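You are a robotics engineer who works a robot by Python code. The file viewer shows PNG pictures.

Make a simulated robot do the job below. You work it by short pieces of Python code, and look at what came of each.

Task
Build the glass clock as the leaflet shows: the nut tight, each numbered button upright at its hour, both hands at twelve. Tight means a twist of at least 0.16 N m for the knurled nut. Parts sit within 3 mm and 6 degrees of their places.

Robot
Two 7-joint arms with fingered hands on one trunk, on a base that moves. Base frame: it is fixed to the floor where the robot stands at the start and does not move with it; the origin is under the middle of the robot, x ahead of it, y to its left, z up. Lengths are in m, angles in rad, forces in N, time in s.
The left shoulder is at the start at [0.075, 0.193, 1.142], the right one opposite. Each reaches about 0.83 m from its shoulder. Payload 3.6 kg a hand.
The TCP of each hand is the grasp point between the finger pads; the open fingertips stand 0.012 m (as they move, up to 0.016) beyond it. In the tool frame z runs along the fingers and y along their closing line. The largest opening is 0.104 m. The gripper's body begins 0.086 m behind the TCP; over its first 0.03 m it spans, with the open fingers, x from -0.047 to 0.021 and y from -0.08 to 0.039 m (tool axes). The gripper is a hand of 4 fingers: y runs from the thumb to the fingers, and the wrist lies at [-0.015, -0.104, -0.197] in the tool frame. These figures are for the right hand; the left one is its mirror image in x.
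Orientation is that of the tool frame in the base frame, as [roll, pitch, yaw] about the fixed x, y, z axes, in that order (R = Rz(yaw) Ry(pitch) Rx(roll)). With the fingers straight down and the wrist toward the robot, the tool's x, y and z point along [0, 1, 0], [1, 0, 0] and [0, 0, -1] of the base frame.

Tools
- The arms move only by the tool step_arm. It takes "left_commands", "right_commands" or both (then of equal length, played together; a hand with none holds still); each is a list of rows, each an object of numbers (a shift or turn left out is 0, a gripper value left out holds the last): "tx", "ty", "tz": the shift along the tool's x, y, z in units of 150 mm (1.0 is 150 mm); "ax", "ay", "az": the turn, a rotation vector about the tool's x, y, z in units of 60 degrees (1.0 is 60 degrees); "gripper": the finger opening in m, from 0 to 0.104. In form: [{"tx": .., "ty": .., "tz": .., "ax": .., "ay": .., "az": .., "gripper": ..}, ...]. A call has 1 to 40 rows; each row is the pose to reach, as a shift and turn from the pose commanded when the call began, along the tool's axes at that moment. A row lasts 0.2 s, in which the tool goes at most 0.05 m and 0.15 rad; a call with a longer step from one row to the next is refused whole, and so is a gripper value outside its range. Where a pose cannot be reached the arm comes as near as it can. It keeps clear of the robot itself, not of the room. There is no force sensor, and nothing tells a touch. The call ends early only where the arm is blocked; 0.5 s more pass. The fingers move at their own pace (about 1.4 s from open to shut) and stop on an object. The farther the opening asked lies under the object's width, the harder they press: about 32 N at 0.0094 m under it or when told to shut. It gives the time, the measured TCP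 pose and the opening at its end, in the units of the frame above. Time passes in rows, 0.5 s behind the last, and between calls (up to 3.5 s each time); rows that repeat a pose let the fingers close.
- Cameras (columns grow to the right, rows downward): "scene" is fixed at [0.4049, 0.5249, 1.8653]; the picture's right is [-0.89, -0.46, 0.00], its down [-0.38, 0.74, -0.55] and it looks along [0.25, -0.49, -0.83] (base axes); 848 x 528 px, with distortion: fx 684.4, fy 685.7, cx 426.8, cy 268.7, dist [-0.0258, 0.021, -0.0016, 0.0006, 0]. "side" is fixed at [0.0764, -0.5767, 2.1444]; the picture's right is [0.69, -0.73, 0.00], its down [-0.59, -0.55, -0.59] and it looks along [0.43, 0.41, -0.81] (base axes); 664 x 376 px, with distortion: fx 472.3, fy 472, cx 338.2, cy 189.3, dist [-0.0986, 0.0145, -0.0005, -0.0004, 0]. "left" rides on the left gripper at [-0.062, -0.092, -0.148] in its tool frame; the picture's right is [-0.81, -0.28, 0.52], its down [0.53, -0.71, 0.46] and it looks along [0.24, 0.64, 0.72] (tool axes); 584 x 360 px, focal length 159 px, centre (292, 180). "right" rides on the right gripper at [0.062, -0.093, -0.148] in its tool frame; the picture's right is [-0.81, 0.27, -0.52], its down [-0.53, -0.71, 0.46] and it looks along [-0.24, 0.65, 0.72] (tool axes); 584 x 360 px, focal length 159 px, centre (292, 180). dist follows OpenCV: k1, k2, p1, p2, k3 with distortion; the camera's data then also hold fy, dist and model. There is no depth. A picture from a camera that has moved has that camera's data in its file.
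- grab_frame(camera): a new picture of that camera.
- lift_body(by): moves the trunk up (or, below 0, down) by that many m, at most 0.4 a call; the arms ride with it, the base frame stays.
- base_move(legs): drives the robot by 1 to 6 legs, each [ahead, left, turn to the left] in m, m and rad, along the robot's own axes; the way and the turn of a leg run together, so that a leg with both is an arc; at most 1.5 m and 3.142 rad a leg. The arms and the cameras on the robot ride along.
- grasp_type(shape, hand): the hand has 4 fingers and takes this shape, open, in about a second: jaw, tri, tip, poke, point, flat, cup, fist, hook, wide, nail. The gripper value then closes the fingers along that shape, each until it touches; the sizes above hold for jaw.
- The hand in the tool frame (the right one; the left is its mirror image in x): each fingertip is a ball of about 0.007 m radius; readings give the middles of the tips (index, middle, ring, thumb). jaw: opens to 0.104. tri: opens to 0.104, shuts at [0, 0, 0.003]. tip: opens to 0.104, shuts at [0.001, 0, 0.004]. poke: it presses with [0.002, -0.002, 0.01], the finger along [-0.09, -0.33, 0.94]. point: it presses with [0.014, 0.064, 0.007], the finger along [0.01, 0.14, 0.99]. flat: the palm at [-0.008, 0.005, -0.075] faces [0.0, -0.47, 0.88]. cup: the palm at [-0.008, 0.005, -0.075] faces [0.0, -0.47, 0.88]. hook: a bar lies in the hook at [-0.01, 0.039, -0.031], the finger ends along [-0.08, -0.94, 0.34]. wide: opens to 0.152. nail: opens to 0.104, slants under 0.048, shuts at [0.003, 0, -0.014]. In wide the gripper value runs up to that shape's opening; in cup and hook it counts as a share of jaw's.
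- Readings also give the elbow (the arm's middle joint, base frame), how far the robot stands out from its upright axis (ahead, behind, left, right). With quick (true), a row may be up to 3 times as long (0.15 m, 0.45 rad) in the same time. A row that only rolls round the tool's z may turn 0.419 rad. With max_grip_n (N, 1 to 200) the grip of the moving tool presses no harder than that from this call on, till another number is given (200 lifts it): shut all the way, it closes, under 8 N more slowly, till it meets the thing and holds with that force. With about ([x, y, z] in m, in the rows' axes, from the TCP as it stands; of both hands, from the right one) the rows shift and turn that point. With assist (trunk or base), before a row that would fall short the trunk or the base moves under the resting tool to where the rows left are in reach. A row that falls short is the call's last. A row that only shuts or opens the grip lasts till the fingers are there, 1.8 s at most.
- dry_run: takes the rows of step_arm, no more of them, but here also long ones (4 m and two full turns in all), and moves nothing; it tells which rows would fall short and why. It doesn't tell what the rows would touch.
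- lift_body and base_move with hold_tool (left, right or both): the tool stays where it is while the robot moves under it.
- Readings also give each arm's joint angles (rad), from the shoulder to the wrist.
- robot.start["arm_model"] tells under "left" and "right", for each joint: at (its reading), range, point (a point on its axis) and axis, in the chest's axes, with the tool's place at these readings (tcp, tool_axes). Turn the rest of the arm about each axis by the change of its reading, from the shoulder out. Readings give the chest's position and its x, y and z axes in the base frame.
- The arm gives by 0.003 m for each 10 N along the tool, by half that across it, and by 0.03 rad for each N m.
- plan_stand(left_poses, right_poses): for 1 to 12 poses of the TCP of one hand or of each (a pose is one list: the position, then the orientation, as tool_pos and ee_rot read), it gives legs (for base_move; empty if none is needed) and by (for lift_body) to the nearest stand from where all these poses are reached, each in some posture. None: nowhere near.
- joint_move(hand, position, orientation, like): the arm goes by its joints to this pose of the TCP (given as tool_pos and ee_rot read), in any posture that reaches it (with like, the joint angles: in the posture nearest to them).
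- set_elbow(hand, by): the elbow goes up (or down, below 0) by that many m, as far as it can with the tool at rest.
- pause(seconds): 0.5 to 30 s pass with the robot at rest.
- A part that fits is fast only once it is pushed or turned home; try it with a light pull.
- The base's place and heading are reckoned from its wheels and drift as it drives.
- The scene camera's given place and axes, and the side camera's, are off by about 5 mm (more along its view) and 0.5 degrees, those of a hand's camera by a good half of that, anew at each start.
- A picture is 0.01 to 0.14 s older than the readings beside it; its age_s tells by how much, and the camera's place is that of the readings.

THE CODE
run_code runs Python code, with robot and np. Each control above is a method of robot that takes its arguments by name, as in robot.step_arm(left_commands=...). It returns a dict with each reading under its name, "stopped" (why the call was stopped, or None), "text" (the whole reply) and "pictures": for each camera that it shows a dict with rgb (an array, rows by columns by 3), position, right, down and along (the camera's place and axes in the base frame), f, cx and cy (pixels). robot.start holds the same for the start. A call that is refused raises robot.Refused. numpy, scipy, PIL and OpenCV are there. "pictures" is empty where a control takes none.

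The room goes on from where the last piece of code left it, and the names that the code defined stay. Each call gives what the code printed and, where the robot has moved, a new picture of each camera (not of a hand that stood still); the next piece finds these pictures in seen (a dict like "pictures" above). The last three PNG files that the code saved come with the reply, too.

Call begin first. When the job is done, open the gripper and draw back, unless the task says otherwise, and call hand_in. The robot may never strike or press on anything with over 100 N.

Request:
begin()

```text
The code runs in /workdir/runs/start0.
t: 0.0
left_tool_pos: [0.5103, 0.2346, 1.1673]
left_ee_rot: [-3.141, -0.001, 1.572]
left_grip_width: 0.1038
left_shape: jaw
left_fingertips: [[-0.0057, 0.058, 0.0033], [0.0106, 0.0591, 0.0042], [0.0284, 0.0599, -0.0001], [-0.0004, -0.0591, 0.0022]]
left_joint angles: [2.011, 0.817, -0.642, 1.869, 1.176, -2.011, 0.735]
left_elbow: [0.3037, 0.4076, 1.1435]
right_tool_pos: [0.3904, -0.1595, 1.2184]
right_ee_rot: [-3.141, 0.001, 1.571]
right_grip_width: 0.1039
right_shape: jaw
right_fingertips: [[0.0061, 0.0578, 0.0029], [-0.0111, 0.0594, 0.0045], [-0.0277, 0.0588, 0.0004], [-0.001, -0.0588, 0.0026]]
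right_joint angles: [2.529, 0.852, -0.979, 2.117, -1.466, 2.011, -1.895]
right_elbow: [0.2716, -0.4134, 1.2498]
trunk travel left (down, up): [-0.375, 0.161]
robot x, y, heading: [-0.0004, 0.0014, 0.0]
stands out: [0.587, 0.266, 0.487, 0.485]
chest position: [0.0584, 0.0004, 1.1515]
chest axes: [[0.8653, 0.0, -0.5013], [0.0, 1.0, 0.0], [0.5013, 0.0, 0.8653]]
at 0 s; pictures: scene, right, left, side
```

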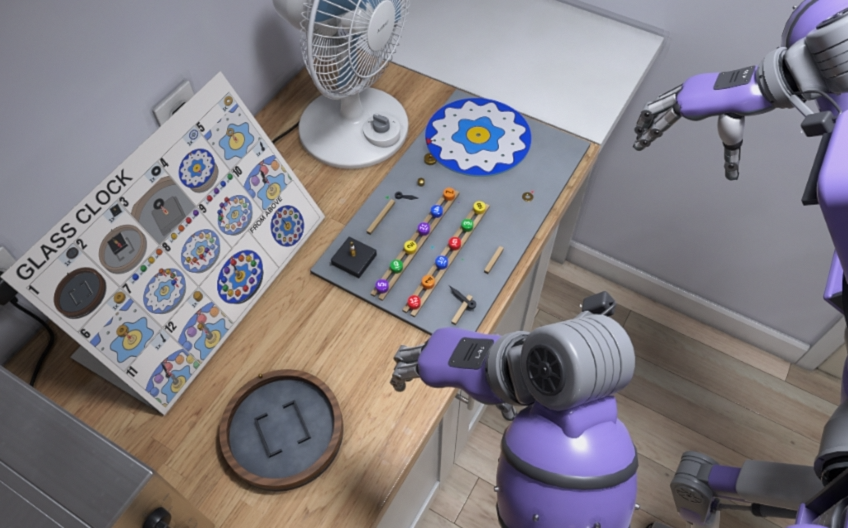

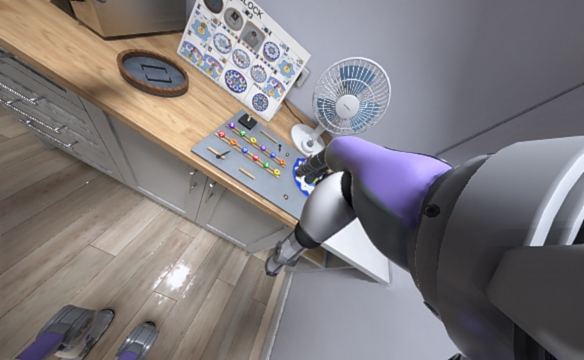

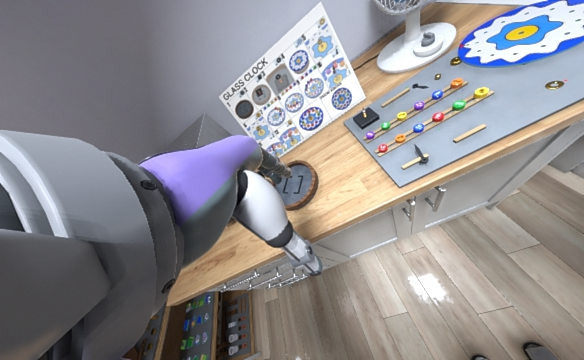

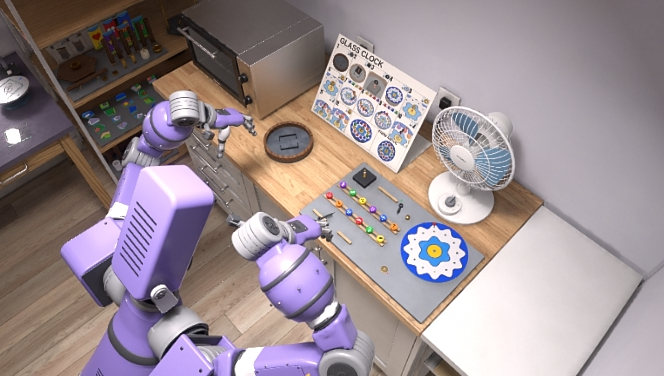

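```python
from PIL import Image
import cv2, time
print(robot.start.keys())
P=robot.start['pictures']
for k,v in P.items():
    print(k,{kk:(vv if kk!='rgb' else vv.shape) for kk,vv in v.items()})
def crop(img,x0,y0,x1,y1,s,name):
    im=Image.fromarray(img[y0:y1,x0:x1]).resize((int((x1-x0)*s),int((y1-y0)*s)),Image.LANCZOS); im.save(name)
crop(P['scene']['rgb'],0,60,340,420,4,'a.png')
crop(P['scene']['rgb'],300,80,600,340,5,'b.png')
print(robot.start['arm_model'])
```

```text
dict_keys(['stopped', 'text', 't', 'left_tool_pos', 'left_ee_rot', 'left_grip_width', 'left_shape', 'left_fingertips', 'left_joint angles', 'left_elbow', 'right_tool_pos', 'right_ee_rot', 'right_grip_width', 'right_shape', 'right_fingertips', 'right_joint angles', 'right_elbow', 'trunk travel left (down, up)', 'robot x, y, heading', 'stands out', 'chest position', 'chest axes', 'pictures', 'arm_model'])
scene {'position': array([0.4049, 0.5249, 1.8653]), 'right': array([-0.8884, -0.459 ,  0.    ]), 'down': array([-0.3826,  0.7407, -0.5523]), 'along': array([ 0.2535, -0.4907, -0.8337]), 'f': 684.4, 'cx': 426.8, 'cy': 268.7, 'fy': 685.7, 'dist': array([-0.0258,  0.021 , -0.0016,  0.0006,  0.    ]), 'model': 'radial', 'age_s': 0.124, 'rgb': (528, 848, 3)}
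right {'position': array([ 0.2957, -0.0975,  1.3683]), 'right': array([ 0.2749, -0.8098,  0.5182]), 'down': array([-0.713 , -0.5334, -0.4552]), 'along': array([ 0.6451, -0.2443, -0.724 ]), 'f': 159.1, 'cx': 292.0, 'cy': 180.0, 'age_s': 0.107, 'rgb': (360, 584, 3)}
left {'position': array([0.4199, 0.1728, 1.3168]), 'right': array([-0.2741, -0.8102, -0.5181]), 'down': array([-0.713 ,  0.5328, -0.4559]), 'along': array([ 0.6453,  0.2444, -0.7238]), 'f': 159.1, 'cx': 292.0, 'cy': 180.0, 'age_s': 0.101, 'rgb': (360, 584, 3)}
side {'position': array([ 0.0764, -0.5767,  2.1444]), 'right': array([ 0.6881, -0.7256,  0.    ]), 'down': array([-0.5851, -0.5549, -0.5914]), 'along': array([ 0.4291,  0.4069, -0.8064]), 'f': 472.3, 'cx': 338.2, 'cy': 189.3, 'fy': 472.0, 'dist': array([-0.0986,  0.0145, -0.0005, -0.0004,  0.    ]), 'model': 'radial', 'age_s': 0.116, 'rgb': (376, 664, 3)}
{'left': {'at': [2.00992, 0.81664, -0.64263, 1.87012, 1.17688, -2.0101, 0.73531], 'range': [[-1.15192, 2.96706], [-0.40143, 2.56563], [-2.56563, 2.56563], [0.03491, 2.51327], [-2.86234, 2.86234], [-2.00713, 2.00713], [-3.00197, 3.00197]], 'point': [[0.02, 0.1246, 0.0], [0.02, 0.1926, 0.0], [0.078, 0.2608, 0.0272], [0.215, 0.408, 0.1174], [0.2207, 0.3689, 0.2055], [0.1952, 0.25, 0.3591], [0.2459, 0.25, 0.3377]], 'axis': [[0.0, -1.0, 0.0], [-0.4251, 0.0, 0.9051], [-0.6197, -0.7289, -0.2911], [0.7829, -0.5481, -0.2944], [0.1301, 0.607, -0.784], [-0.2613, -0.7418, -0.6177], [-0.921, 0.0, 0.3896]], 'slides': [False, False, False, False, False, False, False], 'tcp': [0.3844, 0.235, 0.2407], 'tool_axes': [[-0.0001, 1.0, -0.0003], [0.8654, 0.0002, 0.5011], [0.5011, -0.0002, -0.8654]]}, 'right': {'at': [2.52846, 0.85242, -0.97948, 2.11761, -1.46573, 2.00992, -1.89508], 'range': [[-1.15192, 2.96706], [-0.40143, 2.56563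], [-2.56563, 2.56563], [0.03491, 2.51327], [-2.86234, 2.86234], [-2.00713, 2.00713], [-3.00197, 3.00197]], 'point': [[0.02, -0.1246, 0.0], [0.02, -0.1926, 0.0], [0.0554, -0.2631, 0.0504], [0.1354, -0.4116, 0.1922], [0.1176, -0.3429, 0.2579], [0.0629, -0.1749, 0.3423], [0.1136, -0.1749, 0.3209]], 'axis': [[0.0, -1.0, 0.0], [0.8179, 0.0, -0.5754], [0.3787, -0.7528, 0.5383], [-0.9205, -0.3669, 0.1345], [-0.2792, 0.8582, 0.4308], [-0.3684, 0.3185, -0.8734], [0.9213, -0.0005, -0.3888]], 'slides': [False, False, False, False, False, False, False], 'tcp': [0.2522, -0.16, 0.2241], 'tool_axes': [[0.0005, 1.0, -0.0003], [0.865, -0.0003, 0.5018], [0.5018, -0.0005, -0.865]]}}
at 0 s; pictures: a.png, b.png
```

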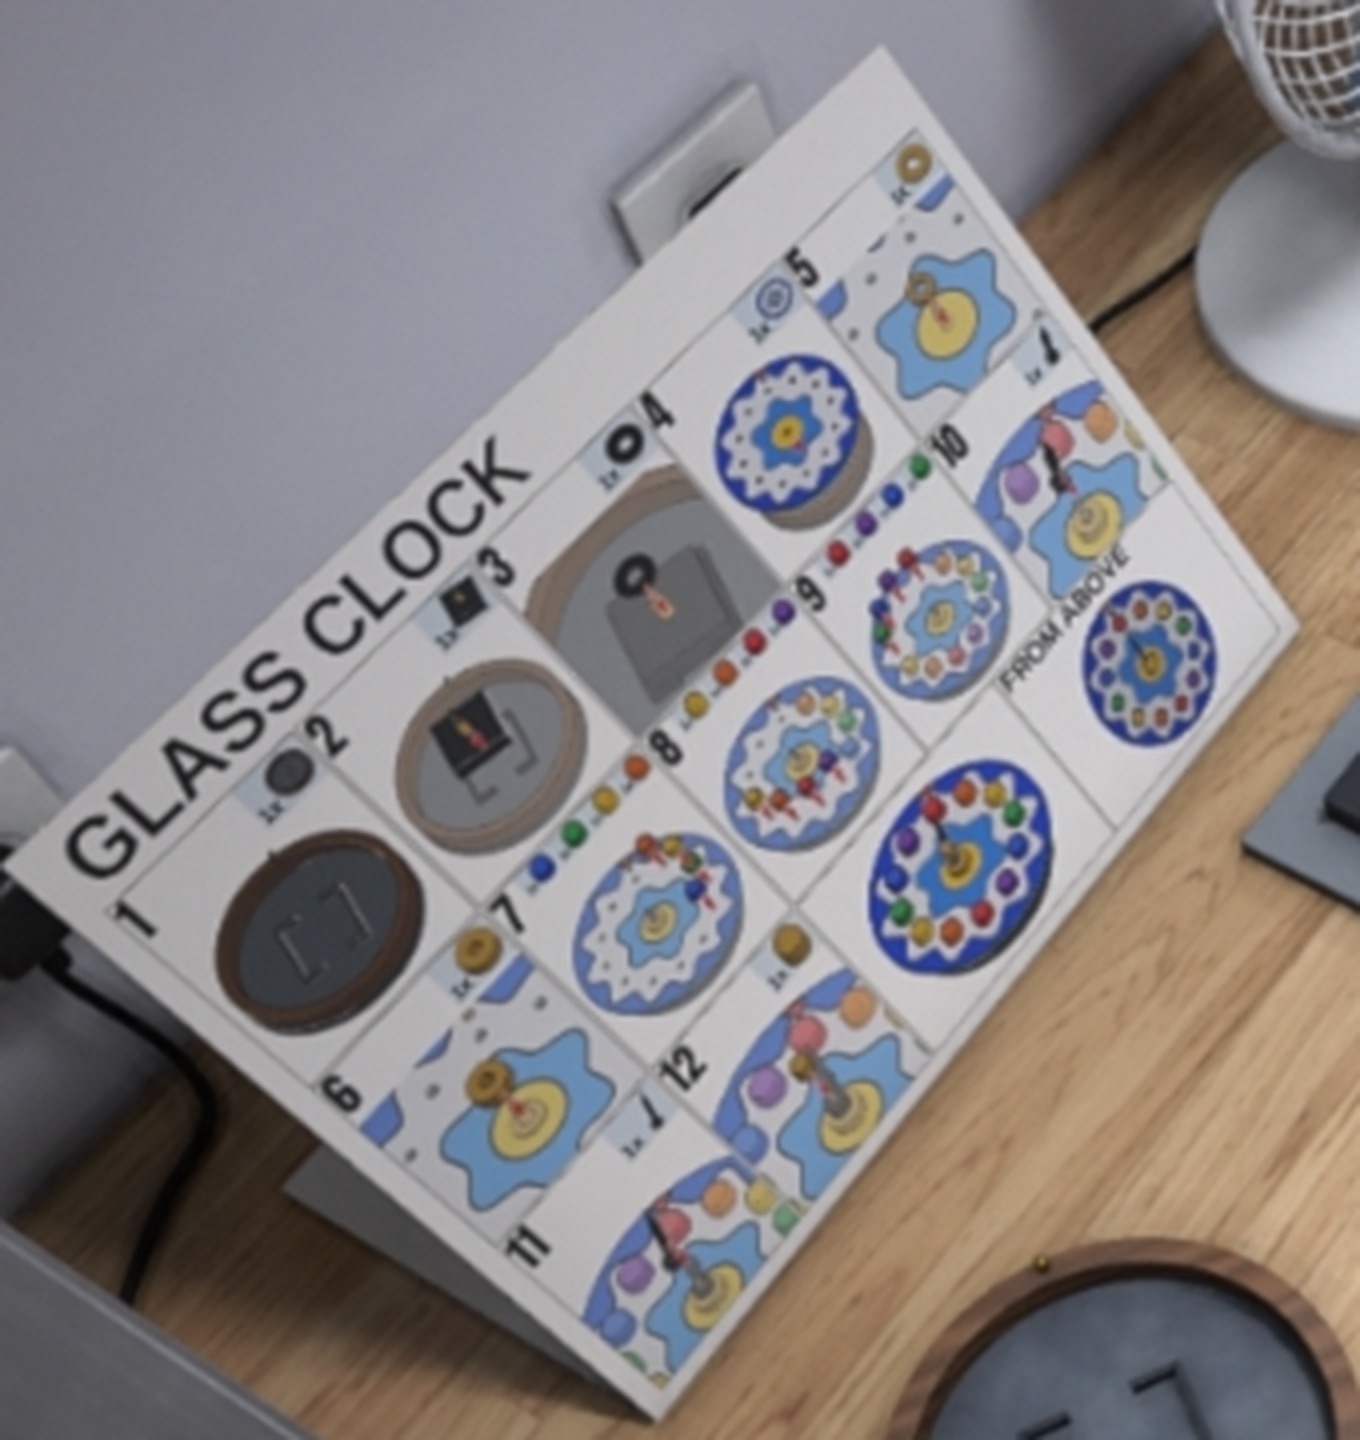

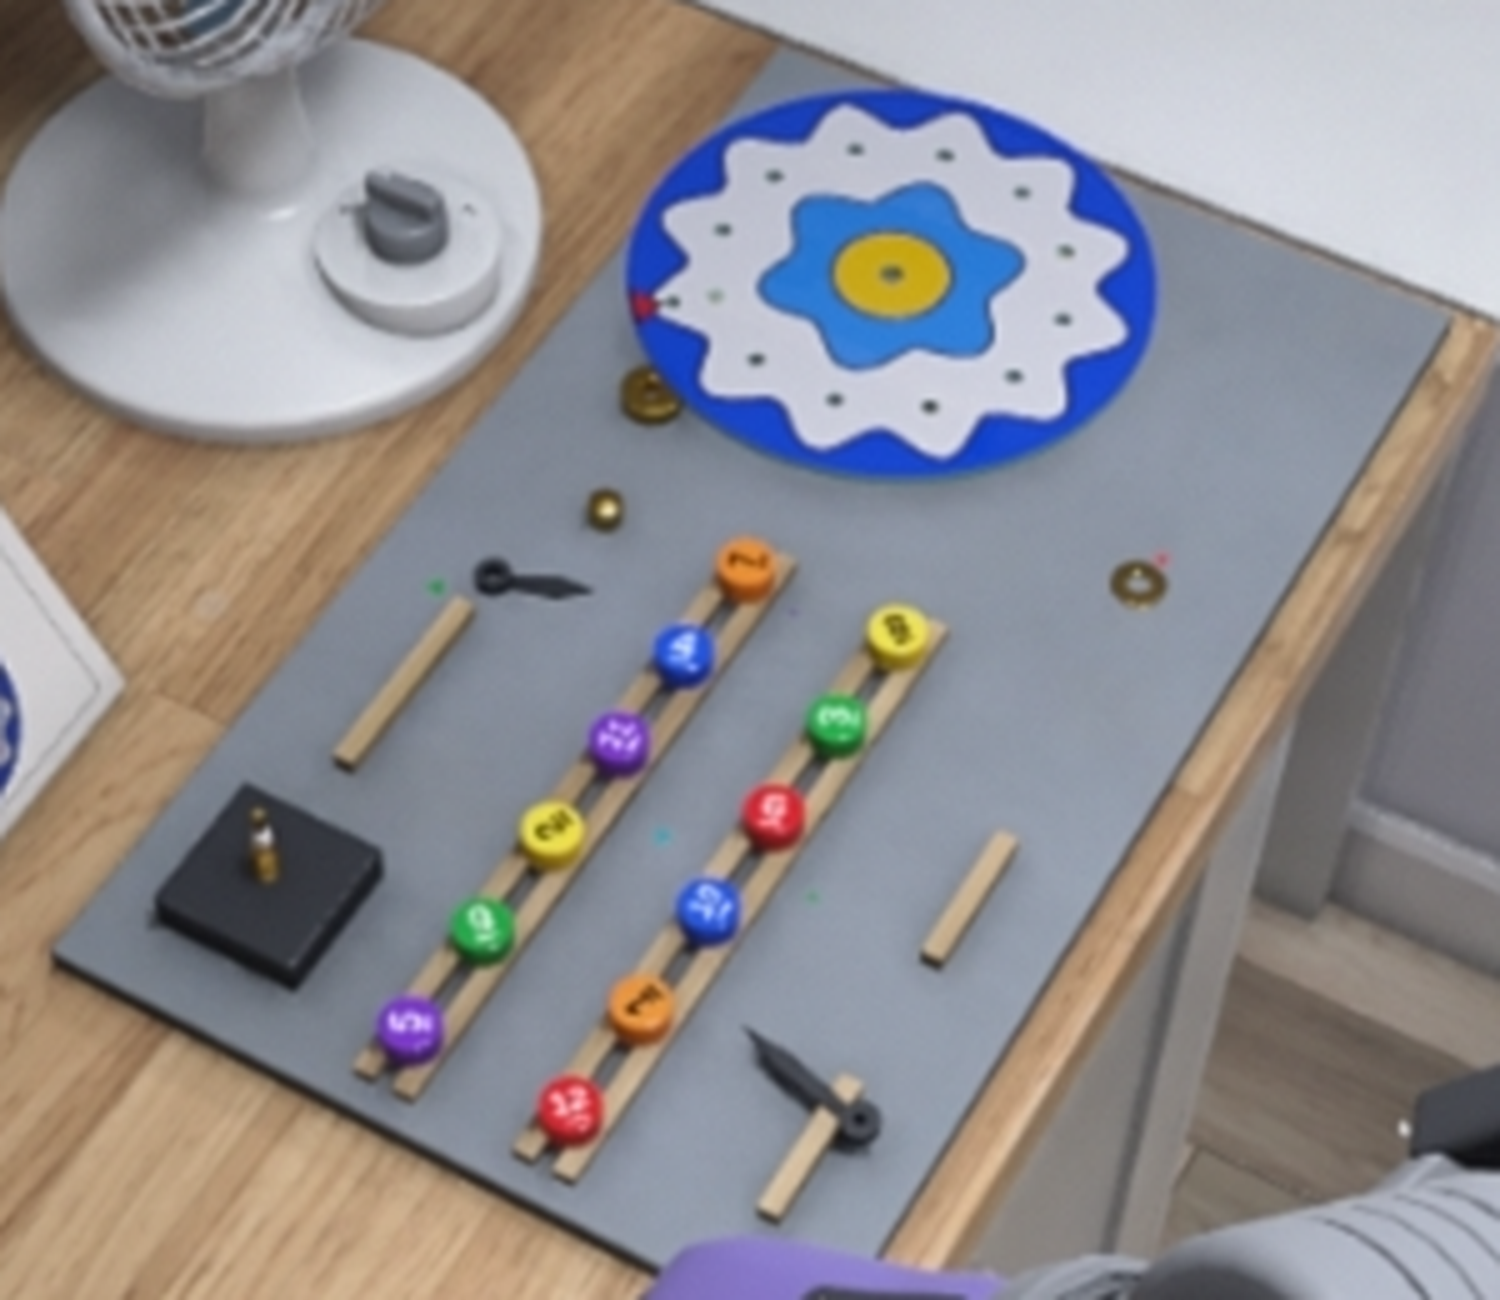

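```python
from scipy.spatial.transform import Rotation as Rot
def Kd(c):
    K=np.array([[c['f'],0,c['cx']],[0,c.get('fy',c['f']),c['cy']],[0,0,1.]])
    d=np.array(c.get('dist',np.zeros(5)),float)
    return K,d
def Rc(c):
    M=np.array([c['right'],c['down'],c['along']],float)
    U,S,Vt=np.linalg.svd(M); return U@Vt
def proj(c,X):
    X=np.atleast_2d(np.array(X,float)); K,d=Kd(c)
    Y=(X-np.array(c['position']))@Rc(c).T
    uv,_=cv2.projectPoints(Y.reshape(-1,1,3),np.zeros(3),np.zeros(3),K,d)
    return uv.reshape(-1,2)
def ray(c,uv):
    K,d=Kd(c)
    n=cv2.undistortPoints(np.array(uv,float).reshape(-1,1,2),K,d).reshape(-1,2)
    v=np.c_[n,np.ones(len(n))]@Rc(c)
    return v/np.linalg.norm(v,axis=1,keepdims=True)
def onz(c,uv,z):
    v=ray(c,uv); p=np.array(c['position'])
    return p+v*((z-p[2])/v[:,2])[:,None]
def tri(obs):
    A=np.zeros((3,3));b=np.zeros(3)
    for c,uv in obs:
        v=ray(c,uv)[0];M=np.eye(3)-np.outer(v,v);A+=M;b+=M@np.array(c['position'])
    X=np.linalg.solve(A,b)
    return X,[np.round(proj(c,X)[0]-uv,1) for c,uv in obs]
np.set_printoptions(precision=4,suppress=True,linewidth=160)
crop(P['side']['rgb'],250,110,500,340,6,'a.png')
crop(P['left']['rgb'],320,0,584,200,6,'b.png')
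crop(P['right']['rgb'],170,0,340,230,6,'c.png')
```

```text
at 0 s; pictures: a.png, b.png, c.png
```

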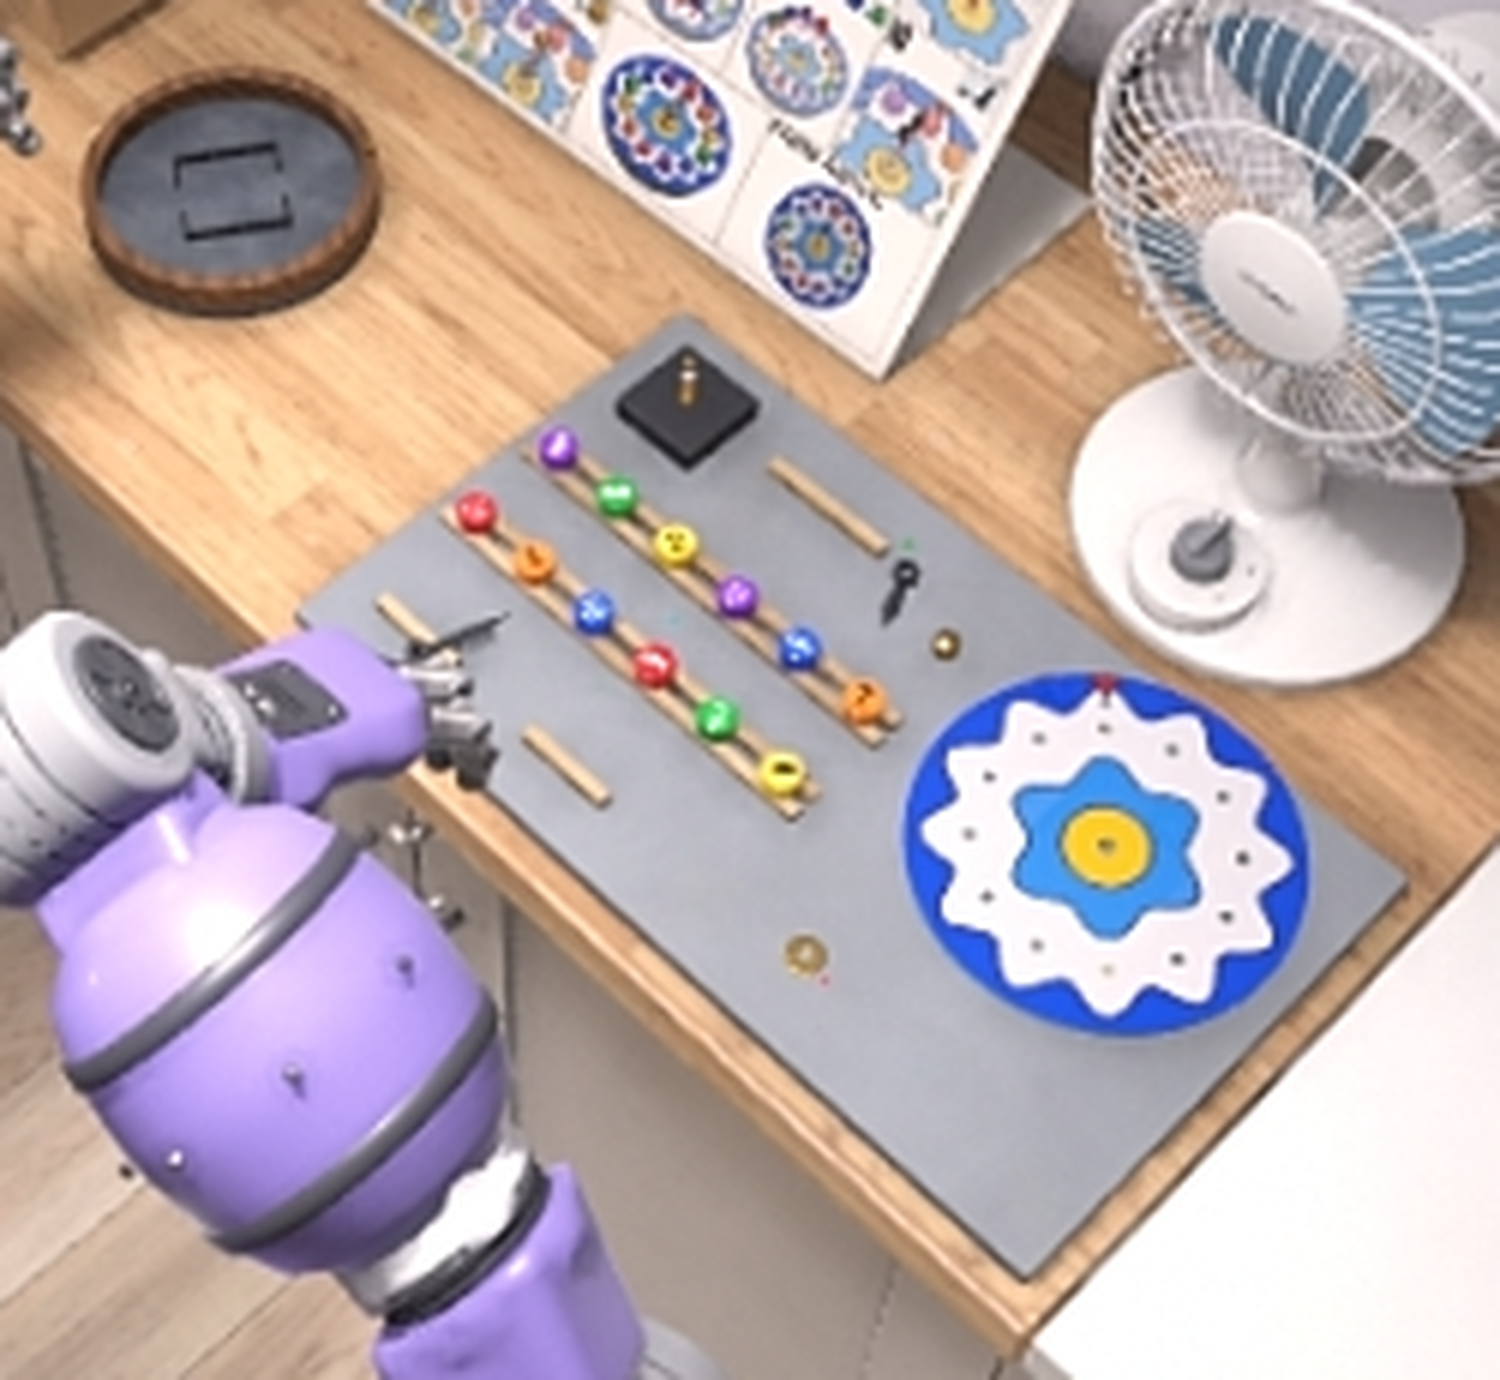

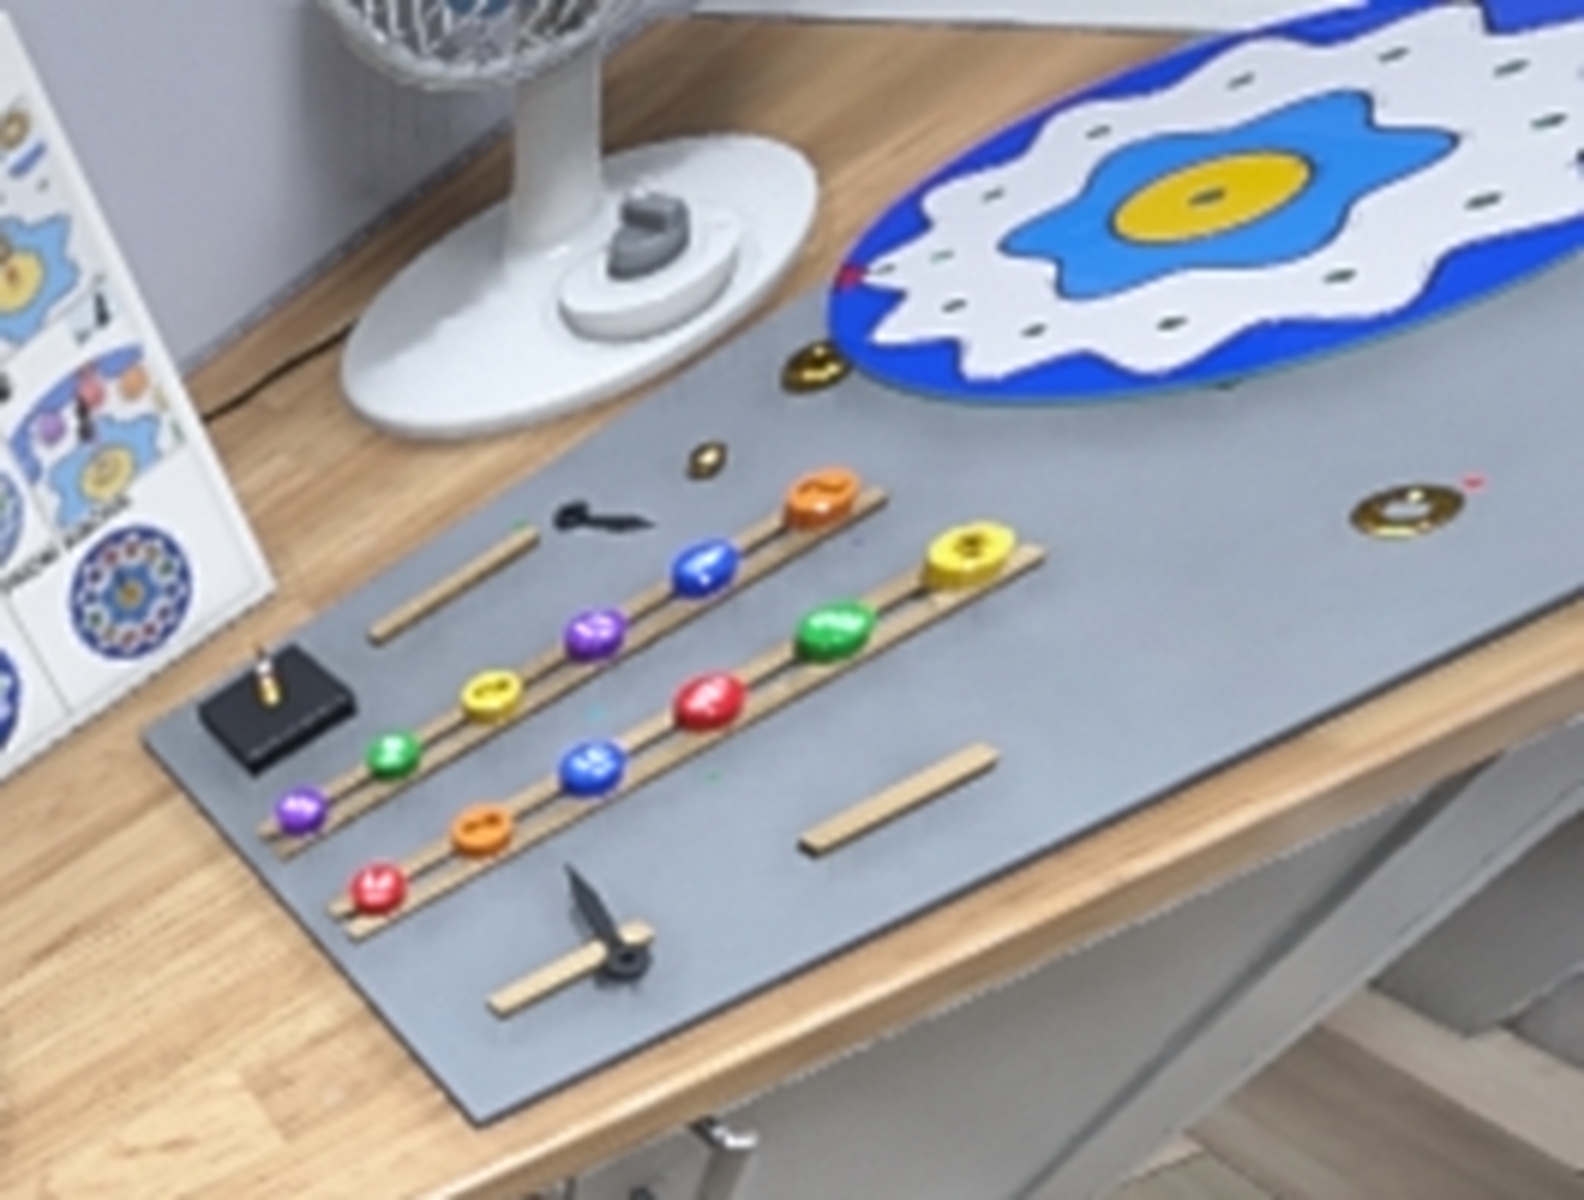

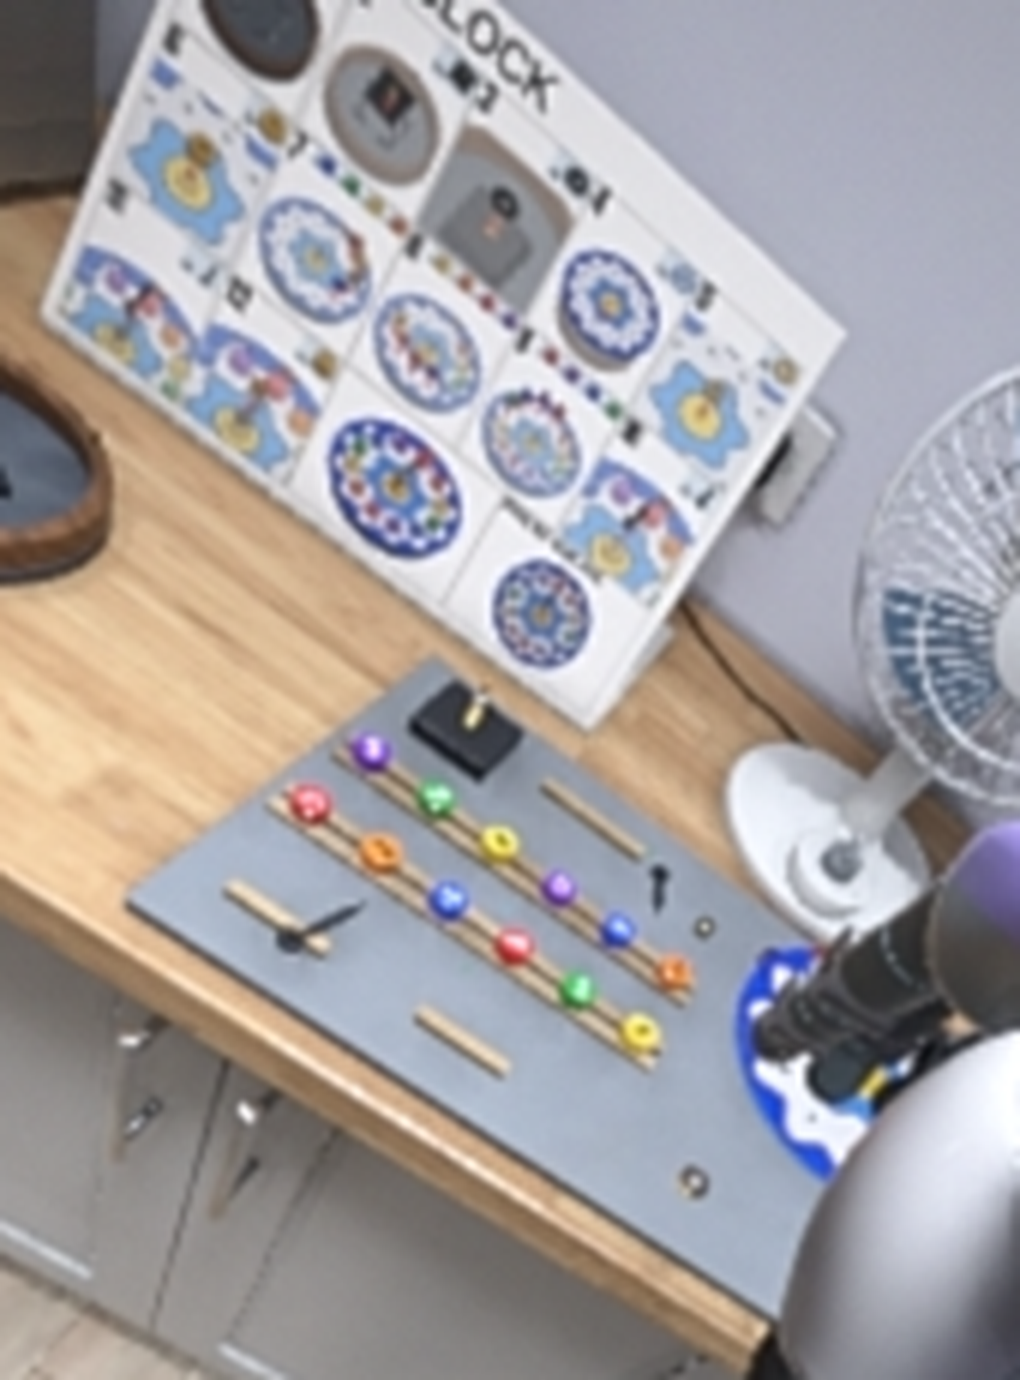

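```python
S=P['scene'];D=P['side'];L=P['left'];Rr=P['right']
sc=lambda x,y:np.array([300+x/5-0.5,80+y/5-0.5])
sd=lambda x,y:np.array([250+x/6-0.5,110+y/6-0.5])
lf=lambda x,y:np.array([320+x/6-0.5,y/6-0.5])
rt=lambda x,y:np.array([170+x/6-0.5,y/6-0.5])
pts={'dialc':[(S,sc(892,274)),(D,sd(1106,846)),(L,lf(1210,196))],
'red':[(S,sc(643,305)),(D,sd(1104,683)),(L,lf(850,275))],
'washer':[(S,sc(1138,583)),(D,sd(805,955)),(L,lf(1408,510)),(Rr,rt(693,1183))],
'cap':[(S,sc(604,510)),(D,sd(945,644)),(L,lf(706,460)),(Rr,rt(704,926))],
'nut':[(S,sc(651,394)),(L,lf(816,366))],
'b12':[(S,sc(570,1105)),(D,sd(476,510)),(L,lf(378,885)),(Rr,rt(311,802))],
'b8':[(S,sc(897,632)),(D,sd(783,772)),(L,lf(970,548)),(Rr,rt(639,1030))],
'b5':[(S,sc(410,1025)),(D,sd(559,446)),(L,lf(300,806)),(Rr,rt(371,748))],
'b7':[(S,sc(746,564)),(D,sd(863,700)),(L,lf(822,492)),(Rr,rt(674,972))],
'matNL':[(D,sd(299,610)),(L,lf(480,1120)),(Rr,rt(126,903))],
'matFL':[(S,sc(54,955)),(D,sd(686,313)),(L,lf(143,737))],
'matNR':[(S,sc(1452,318)),(D,sd(1027,1275))],
'matFR':[(S,sc(780,45)),(D,sd(1408,882))],
'shaft':[(S,sc(258,812)),(D,sd(688,358))],
'shaftb':[(S,sc(267,875)),(D,sd(688,400))],
'hourhub':[(S,sc(492,577)),(D,sd(905,573)),(L,lf(572,516))],
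'hourtip':[(S,sc(594,590)),(D,sd(886,626)),(L,lf(656,523))],
'minhub':[(S,sc(858,1122)),(L,lf(627,957)),(Rr,rt(291,940))],
'mintip':[(S,sc(745,1027)),(D,sd(511,614)),(L,lf(568,863)),(Rr,rt(365,904))],
'casec':[(S,np.array([281,428])),(D,sd(233,188))],
}
for k,o in pts.items():
    X,e=tri(o);print(k,X,e)
```

```text
dialc [ 0.7396 -0.3238  0.9495] [array([-1.2, -1.6]), array([-0.8,  0.7]), array([-0.1,  0.4])]
red [ 0.8139 -0.2674  0.9497] [array([-1.1, -1.5]), array([-0.7,  0.5]), array([0.1, 0.4])]
washer [ 0.6065 -0.2478  0.9259] [array([-1.3, -1.2]), array([-1.3,  0.4]), array([-1.6,  0.8]), array([0.7, 0.4])]
cap [ 0.7884 -0.1866  0.9315] [array([-1.4, -1.3]), array([-1.2, -0. ]), array([-0.5,  0.5]), array([0.6, 0.7])]
nut [ 0.7925 -0.2368  0.9382] [array([-0.,  0.]), array([ 0., -0.])]
b12 [0.6797 0.0413 0.9394] [array([-0.8, -1.3]), array([-1.2,  0.1]), array([-0.6,  0.6]), array([1.1, 0.5])]
b8 [ 0.6694 -0.1779  0.9403] [array([-1.4, -1.4]), array([-1.5, -0. ]), array([-1.3,  0.9]), array([0.9, 0.8])]
b5 [0.7395 0.039  0.9406] [array([-1.1, -1.5]), array([-1.5, -0.1]), array([-0.5,  0.6]), array([1.2, 0.8])]
b7 [ 0.7287 -0.1807  0.9399] [array([-1.2, -1. ]), array([-1.2,  0.1]), array([-0.7,  0.8]), array([0.9, 0.4])]
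matNL [0.5782 0.0717 0.9209] [array([-1.4,  0.7]), array([-1. , -0.2]), array([ 1.8, -0.1])]
matFL [0.8669 0.058  0.9189] [array([-1.6, -1.8]), array([-0.8,  0.9]), array([-0.1,  0.1])]
matNR [ 0.5531 -0.4244  0.9229] [array([-1.8, -1.7]), array([-1.3,  1.1])]
matFR [ 0.8403 -0.4398  0.9241] [array([-0.7, -0.8]), array([-0.5,  0.5])]
shaft [0.8107 0.0088 0.9733] [array([-1.2, -1.2]), array([-0.6,  0.6])]
shaftb [0.812  0.008  0.9363] [array([-1.3, -1.3]), array([-0.7,  0.7])]
hourhub [ 0.8108 -0.1451  0.927 ] [array([-1. , -1.5]), array([-0.6,  0.5]), array([-0.1,  0.3])]
hourtip [ 0.7779 -0.1582  0.9255] [array([-1.6, -2.1]), array([-0.9,  0.8]), array([0. , 0.4])]
minhub [0.5951 0.0038 0.9391] [array([ 0.4, -1.5]), array([-0.8,  1.3]), array([ 0.2, -0.1])]
mintip [ 0.6462 -0.0138  0.9328] [array([-1.3, -1.5]), array([-1.8,  0.5]), array([-1. ,  0.6]), array([1.5, 0.4])]
casec [0.7551 0.3089 0.923 ] [array([-1.6, -1.6]), array([-0.7,  0.6])]
at 0 s; pictures: none, as the robot has not moved
```

```python
def ortho(c,cx,cy,z,half,res,grid=None,interp=cv2.INTER_CUBIC):
    # top view: picture up = +x, picture right = -y
    n=int(round(2*half/res))
    a=(np.arange(n)-(n-1)/2)*res
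    X=cx-a[:,None]+0*a[None,:];Y=cy-a[None,:]+0*a[:,None]
    Pp=np.stack([X,Y,np.full_like(X,z)],-1).reshape(-1,3)
    uv=proj_fast(c,Pp).reshape(n,n,2).astype(np.float32)
    im=cv2.remap(c['rgb'],uv[...,0],uv[...,1],interp)
    if grid:
        im=im.copy()
        for gx in np.arange(np.ceil((cx-half)/grid),np.floor((cx+half)/grid)+1)*grid:
            r=int(round((cx-gx)/res+(n-1)/2)); cv2.line(im,(0,r),(12,r),(255,0,0),1); cv2.putText(im,'%.3f'%gx,(14,r+4),0,0.4,(255,0,0),1)
            for gy in np.arange(np.ceil((cy-half)/grid),np.floor((cy+half)/grid)+1)*grid:
                cc=int(round((cy-gy)/res+(n-1)/2)); cv2.circle(im,(cc,r),1,(255,0,0),-1)
        for gy in np.arange(np.ceil((cy-half)/grid),np.floor((cy+half)/grid)+1)*grid:
            cc=int(round((cy-gy)/res+(n-1)/2)); cv2.line(im,(cc,0),(cc,12),(255,0,0),1); cv2.putText(im,'%.3f'%gy,(cc-20,24),0,0.4,(255,0,0),1)
    return im
def proj_fast(c,X):
    K,d=Kd(c);Y=(np.atleast_2d(X)-np.array(c['position']))@Rc(c).T
    z=np.maximum(Y[:,2],1e-4);x=Y[:,0]/z;y=Y[:,1]/z;r2=x*x+y*y
    f=1+d[0]*r2+d[1]*r2*r2+d[4]*r2**3
    xd=x*f+2*d[2]*x*y+d[3]*(r2+2*x*x);yd=y*f+d[2]*(r2+2*y*y)+2*d[3]*x*y
    return np.c_[K[0,0]*xd+K[0,2],K[1,1]*yd+K[1,2]]
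def save(im,name='a.png'): Image.fromarray(im).save(name)
save(np.hstack([ortho(S,0.755,0.309,0.94,0.12,0.0004,0.04),ortho(S,0.74,-0.324,0.95,0.12,0.0004,0.04)]),'a.png')
print(robot.start['text'])
print({k:v for k,v in robot.start.items() if k not in('pictures','text','arm_model')})
print([m for m in dir(robot) if not m.startswith('_')])
```

```text
t: 0.0
left_tool_pos: [0.5103, 0.2346, 1.1673]
left_ee_rot: [-3.141, -0.001, 1.572]
left_grip_width: 0.1038
left_shape: jaw
left_fingertips: [[-0.0057, 0.058, 0.0033], [0.0106, 0.0591, 0.0042], [0.0284, 0.0599, -0.0001], [-0.0004, -0.0591, 0.0022]]
left_joint angles: [2.011, 0.817, -0.642, 1.869, 1.176, -2.011, 0.735]
left_elbow: [0.3037, 0.4076, 1.1435]
right_tool_pos: [0.3904, -0.1595, 1.2184]
right_ee_rot: [-3.141, 0.001, 1.571]
right_grip_width: 0.1039
right_shape: jaw
right_fingertips: [[0.0061, 0.0578, 0.0029], [-0.0111, 0.0594, 0.0045], [-0.0277, 0.0588, 0.0004], [-0.001, -0.0588, 0.0026]]
right_joint angles: [2.529, 0.852, -0.979, 2.117, -1.466, 2.011, -1.895]
right_elbow: [0.2716, -0.4134, 1.2498]
trunk travel left (down, up): [-0.375, 0.161]
robot x, y, heading: [-0.0004, 0.0014, 0.0]
stands out: [0.587, 0.266, 0.487, 0.485]
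chest position: [0.0584, 0.0004, 1.1515]
chest axes: [[0.8653, 0.0, -0.5013], [0.0, 1.0, 0.0], [0.5013, 0.0, 0.8653]]
{'stopped': None, 't': 0.0, 'left_tool_pos': [0.5103, 0.2346, 1.1673], 'left_ee_rot': [-3.141, -0.001, 1.572], 'left_grip_width': 0.1038, 'left_shape': 'jaw', 'left_fingertips': [[-0.0057, 0.058, 0.0033], [0.0106, 0.0591, 0.0042], [0.0284, 0.0599, -0.0001], [-0.0004, -0.0591, 0.0022]], 'left_joint angles': [2.011, 0.817, -0.642, 1.869, 1.176, -2.011, 0.735], 'left_elbow': [0.3037, 0.4076, 1.1435], 'right_tool_pos': [0.3904, -0.1595, 1.2184], 'right_ee_rot': [-3.141, 0.001, 1.571], 'right_grip_width': 0.1039, 'right_shape': 'jaw', 'right_fingertips': [[0.0061, 0.0578, 0.0029], [-0.0111, 0.0594, 0.0045], [-0.0277, 0.0588, 0.0004], [-0.001, -0.0588, 0.0026]], 'right_joint angles': [2.529, 0.852, -0.979, 2.117, -1.466, 2.011, -1.895], 'right_elbow': [0.2716, -0.4134, 1.2498], 'trunk travel left (down, up)': [-0.375, 0.161], 'robot x, y, heading': [-0.0004, 0.0014, 0.0], 'stands out': [0.587, 0.266, 0.487, 0.485], 'chest position': [0.0584, 0.0004, 1.1515], 'chest axes': [[0.8653, 0.0, -0.5013], [0.0, 1.0, 0.0], [0.5013, 0.0, 0.8653]]}
['Refused', 'start']
at 0 s; pictures: a.png
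```

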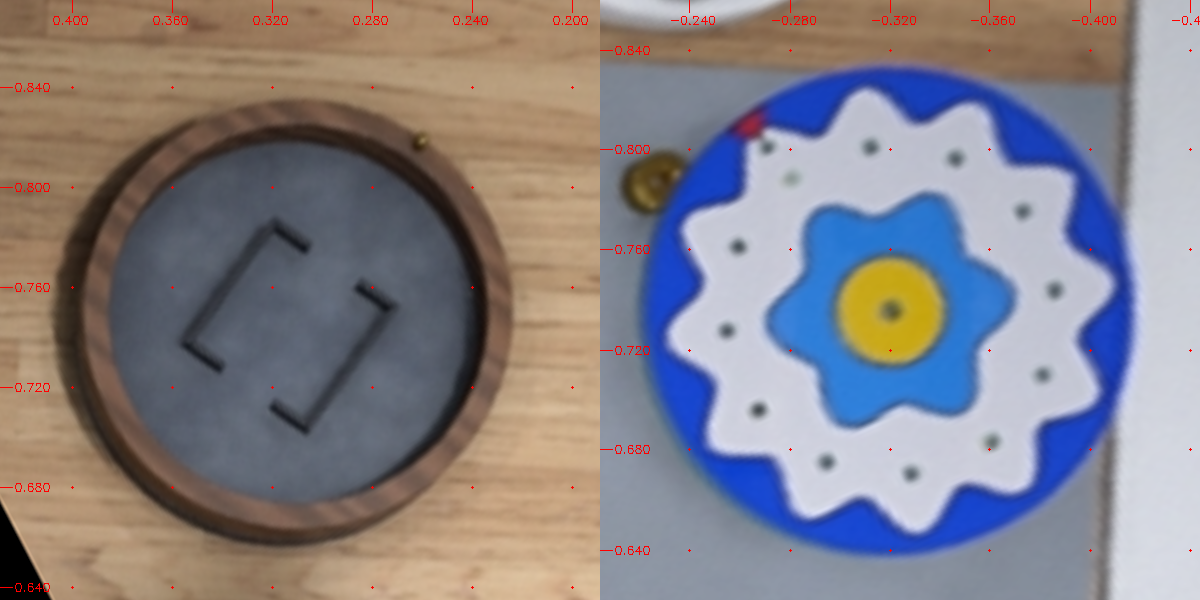

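```python
print('feet',onz(Rr,[[112,312],[156,324]],0.03))
print('cab bottom',onz(Rr,[[150,205],[250,262]],0.0))
AM=robot.start['arm_model']
def rodr(a,t):
    Kx=np.array([[0,-a[2],a[1]],[a[2],0,-a[0]],[-a[1],a[0],0]])
    return np.eye(3)+np.sin(t)*Kx+(1-np.cos(t))*Kx@Kx
MOD={}
for h in('left','right'):
    m=AM[h];ax=np.array(m['axis']);ax/=np.linalg.norm(ax,axis=1,keepdims=True)
    U,_,Vt=np.linalg.svd(np.array(m['tool_axes']).T)
    MOD[h]=dict(at=np.array(m['at']),ax=ax,pt=np.array(m['point']),tcp=np.array(m['tcp']),R=U@Vt,lo=np.array(m['range'])[:,0],hi=np.array(m['range'])[:,1])
def fk(h,q,full=False):
    m=MOD[h];R=np.eye(3);t=np.zeros(3);ps=[];axs=[]
    for i in range(7):
        ps.append(R@m['pt'][i]+t);axs.append(R@m['ax'][i])
        Ri=rodr(m['ax'][i],q[i]-m['at'][i]);ti=m['pt'][i]-Ri@m['pt'][i]
        t=R@ti+t;R=R@Ri
    p=R@m['tcp']+t;Rt=R@m['R']
    if full: return p,Rt,np.array(ps),np.array(axs)
    return p,Rt
def chest(st):
    U,_,Vt=np.linalg.svd(np.array(st['chest axes']).T)
    return np.array(st['chest position']),U@Vt
def ik(h,p,R,ch,q0,it=80,center=0.0):
    cp,cR=ch;pl=cR.T@(np.array(p)-cp);Rl=cR.T@R;m=MOD[h];q=np.array(q0,float)
    mid=(m['lo']+m['hi'])/2;hr=(m['hi']-m['lo'])/2
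    for k in range(it):
        pp,RR,ps,axs=fk(h,q,True)
        e=np.r_[pl-pp,0.25*Rot.from_matrix(Rl@RR.T).as_rotvec()]
        J=np.vstack([np.cross(axs,pp-ps).T,0.25*axs.T])
        w=np.ones(7)
        for _ in range(3):
            Jw=J*w
            dq=w*(Jw.T@np.linalg.solve(Jw@Jw.T+1e-4*np.eye(6),e))
            bad=((q+dq>m['hi'])&(dq>0)&(q>m['hi']-1e-6))|((q+dq<m['lo'])&(dq<0)&(q<m['lo']+1e-6))
            if not bad.any(): break
            w[bad]=0
        if center and k<it-15:
            u=(q-mid)/hr;g=-center*u**7
            N=np.eye(7)-np.linalg.pinv(J)@J;dq=dq+N@g
        elif np.linalg.norm(e)<1e-4: break
        s=np.abs(dq).max()
        if s>0.3:dq*=0.3/s
        q=np.clip(q+dq,m['lo'],m['hi'])
    pp,RR=fk(h,q);err=np.linalg.norm(np.r_[pl-pp,0.25*Rot.from_matrix(Rl@RR.T).as_rotvec()])
    return q,err,np.minimum(q-m['lo'],m['hi']-q).min()
def Rdown(psi):
    # fingers straight down; psi = heading of tool y (thumb->fingers), deg
    a=np.radians(psi);y=np.array([np.cos(a),np.sin(a),0]);z=np.array([0,0,-1.]);return np.c_[np.cross(y,z),y,z]
st=robot.start
cp,cR=chest(st)
for h in('left','right'):
    p,R=fk(h,st[h+'_joint angles']);print(cp+cR@p,Rot.from_matrix(cR@R).as_euler('xyz'))
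def rpy(R): return [float(v) for v in Rot.from_matrix(R).as_euler('xyz')]
print(rpy(Rdown(0)))
for ps in ([[0.81,0.01,0.93]],[[0.75,0.31,0.95]],[[0.81,0.01,0.93],[0.75,0.31,0.95]]):
  for h in('left','right'):
    r=robot.plan_stand(**{h+'_poses':[p+rpy(Rdown(0)) for p in ps]});print(h,ps,r['text'])
```

```text
feet [[ 0.0915  0.0844  0.03  ]
 [ 0.0963 -0.127   0.03  ]]
cab bottom [[ 0.6085  0.3317  0.    ]
 [ 0.5518 -0.479   0.    ]]
[0.5117 0.236  1.1677] [3.141  0.0003 1.5729]
[ 0.3889 -0.1597  1.2193] [3.1404 0.0007 1.5698]
[3.141592653589793, 0.0, 1.5707963267948966]
left [[0.81, 0.01, 0.93]] legs: [[0.15, -0.15, 0.0]]
by: 0.0
right [[0.81, 0.01, 0.93]] legs: [[0.15, 0.15, 0.0]]
by: 0.0
left [[0.75, 0.31, 0.95]] legs: [[0.15, 0.0, 0.0]]
by: 0.0
right [[0.75, 0.31, 0.95]] legs: [[0.225, 0.15, 0.0]]
by: 0.0
left [[0.81, 0.01, 0.93], [0.75, 0.31, 0.95]] legs: [[0.15, -0.075, 0.0]]
by: -0.1
right [[0.81, 0.01, 0.93], [0.75, 0.31, 0.95]] legs: [[0.225, 0.15, 0.0]]
by: 0.0
at 0 s; pictures: scene, side
```

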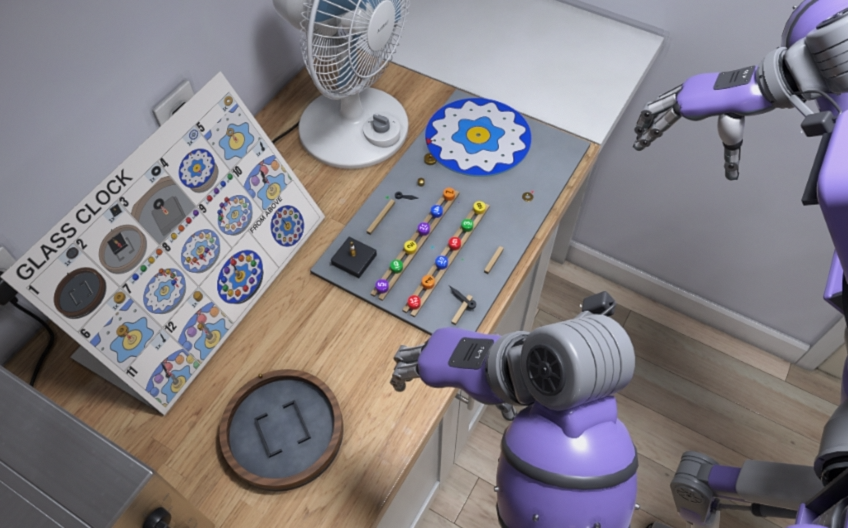

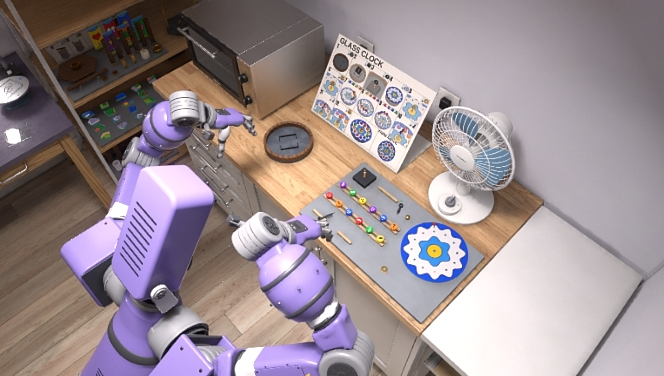

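```python
QS={h:[np.array(robot.start[h+'_joint angles']),np.array([1.2,0.6,-0.3,1.5,0.,0,0]),np.array([2.0,0.85,-0.7,1.9,1.2,-1.8,0.7]),np.array([2.5,0.85,-1.0,2.1,-1.46,1.8,-1.9])] for h in('left','right')}
def psirange(h,p,ch,q0,psi0=0,step=10,Rf=Rdown):
    q,e,m=ik(h,p,Rf(psi0),ch,q0,center=0.1)
    if e>1e-3: return None
    out=[]
    for sg in(-1,1):
        qq=q.copy();ps=psi0
        while abs(ps-psi0)<270:
            q2,e,m=ik(h,p,Rf(ps+sg*step),ch,qq,it=30,center=0.1)
            if e>1e-3: break
            qq=q2;ps+=sg*step
        out.append(ps)
    return out
t0=time.time()
locs={'case':[0.747,0.31,0.96],'mov':[0.81,0.01,0.93],'b12':[0.68,0.04,0.94],'b7':[0.73,-0.18,0.94],'nut':[0.8,-0.24,0.93]}
for b in ([0.2,0.05],[0.3,0.05],[0.3,0.15],[0.36,0.1]):
    ch=(cp+np.r_[b,0],cR)
    for h in('left','right'):
        sh=ch[0]+cR@MOD[h]['pt'][1]
        print(b,h,{k:psirange(h,p,ch,QS[h][0],int(np.degrees(np.arctan2(p[1]-sh[1],p[0]-sh[0])))) for k,p in locs.items()})
print(time.time()-t0)
```

```text
[0.2, 0.05] left {'case': [-182, 148], 'mov': [-103, 77], 'b12': [-236, 124], 'b7': [-102, 8], 'nut': None}
[0.2, 0.05] right {'case': [13, 53], 'mov': [-95, 45], 'b12': [-246, 64], 'b7': [-274, 26], 'nut': [-140, 20]}
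[0.3, 0.05] left {'case': [-220, 120], 'mov': [-208, 122], 'b12': [-273, 107], 'b7': [-140, 10], 'nut': [-88, -28]}
[0.3, 0.05] right {'case': [0, 70], 'mov': [-251, 59], 'b12': [-240, 70], 'b7': [-276, 34], 'nut': [-282, 28]}
[0.3, 0.15] left {'case': [-235, 115], 'mov': [-147, 63], 'b12': [-264, 76], 'b7': [-95, -45], 'nut': None}
[0.3, 0.15] right {'case': [-57, 73], 'mov': [-264, 46], 'b12': None, 'b7': [-291, 19], 'nut': [-294, 6]}
[0.36, 0.1] left {'case': None, 'mov': [-237, 103], 'b12': [-286, 74], 'b7': [-138, -18], 'nut': None}
[0.36, 0.1] right {'case': [-18, 82], 'mov': [-255, 55], 'b12': None, 'b7': None, 'nut': [-292, 18]}
8.578566074371338
at 0 s; pictures: none, as the robot has not moved
```

```python
pts={'leafBR':[(S,np.array([324,217])),(D,np.array([396.5,172.5]))],
'leafTR':[(S,np.array([220,71])),(D,np.array([436,91]))],
'leafTL':[(S,np.array([1,276])),(D,np.array([339,33]))],
'leafBL':[(S,np.array([163.5,414.5])),(D,np.array([310,110]))],
'fanhub':[(S,np.array([381,25])),(D,np.array([461.5,158]))],
'fanknob':[(S,np.array([380.5,120])),(D,np.array([450.5,200]))],
'ovenTF':[(S,np.array([153,472])),(D,np.array([245,67]))],
}
for k,o in pts.items():
    X,e=tri(o);print(k,X,e)
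print(onz(D,[[262,118],[325,75]],0.92))
print(onz(S,[[299,128],[408,125],[355,167]],0.935))
```

```text
leafBR [ 0.9086 -0.0497  0.9154] [array([-1.8, -1.8]), array([-0.9,  1. ])]
leafTR [ 1.0542 -0.0524  1.1802] [array([-1.9, -2.1]), array([-0.7,  1.1])]
leafTL [1.0713 0.3645 1.1743] [array([-1.5, -1.3]), array([-0.3,  0.6])]
leafBL [0.9219 0.3701 0.9136] [array([-0.8, -0.7]), array([-0.3,  0.3])]
fanhub [ 0.8924 -0.2578  1.1774] [array([-0.8, -1. ]), array([-0.5,  0.6])]
fanknob [ 0.9083 -0.2592  0.9646] [array([-1. , -1.1]), array([-0.6,  0.6])]
ovenTF [0.7468 0.4668 1.1697] [array([2.9, 2.5]), array([ 0.9, -0.9])]
[[0.7707 0.4632 0.92  ]
 [1.0972 0.4629 0.92  ]]
[[ 1.0485 -0.1945  0.935 ]
 [ 0.869  -0.2957  0.935 ]
 [ 0.9043 -0.1587  0.935 ]]
at 0 s; pictures: none, as the robot has not moved
```

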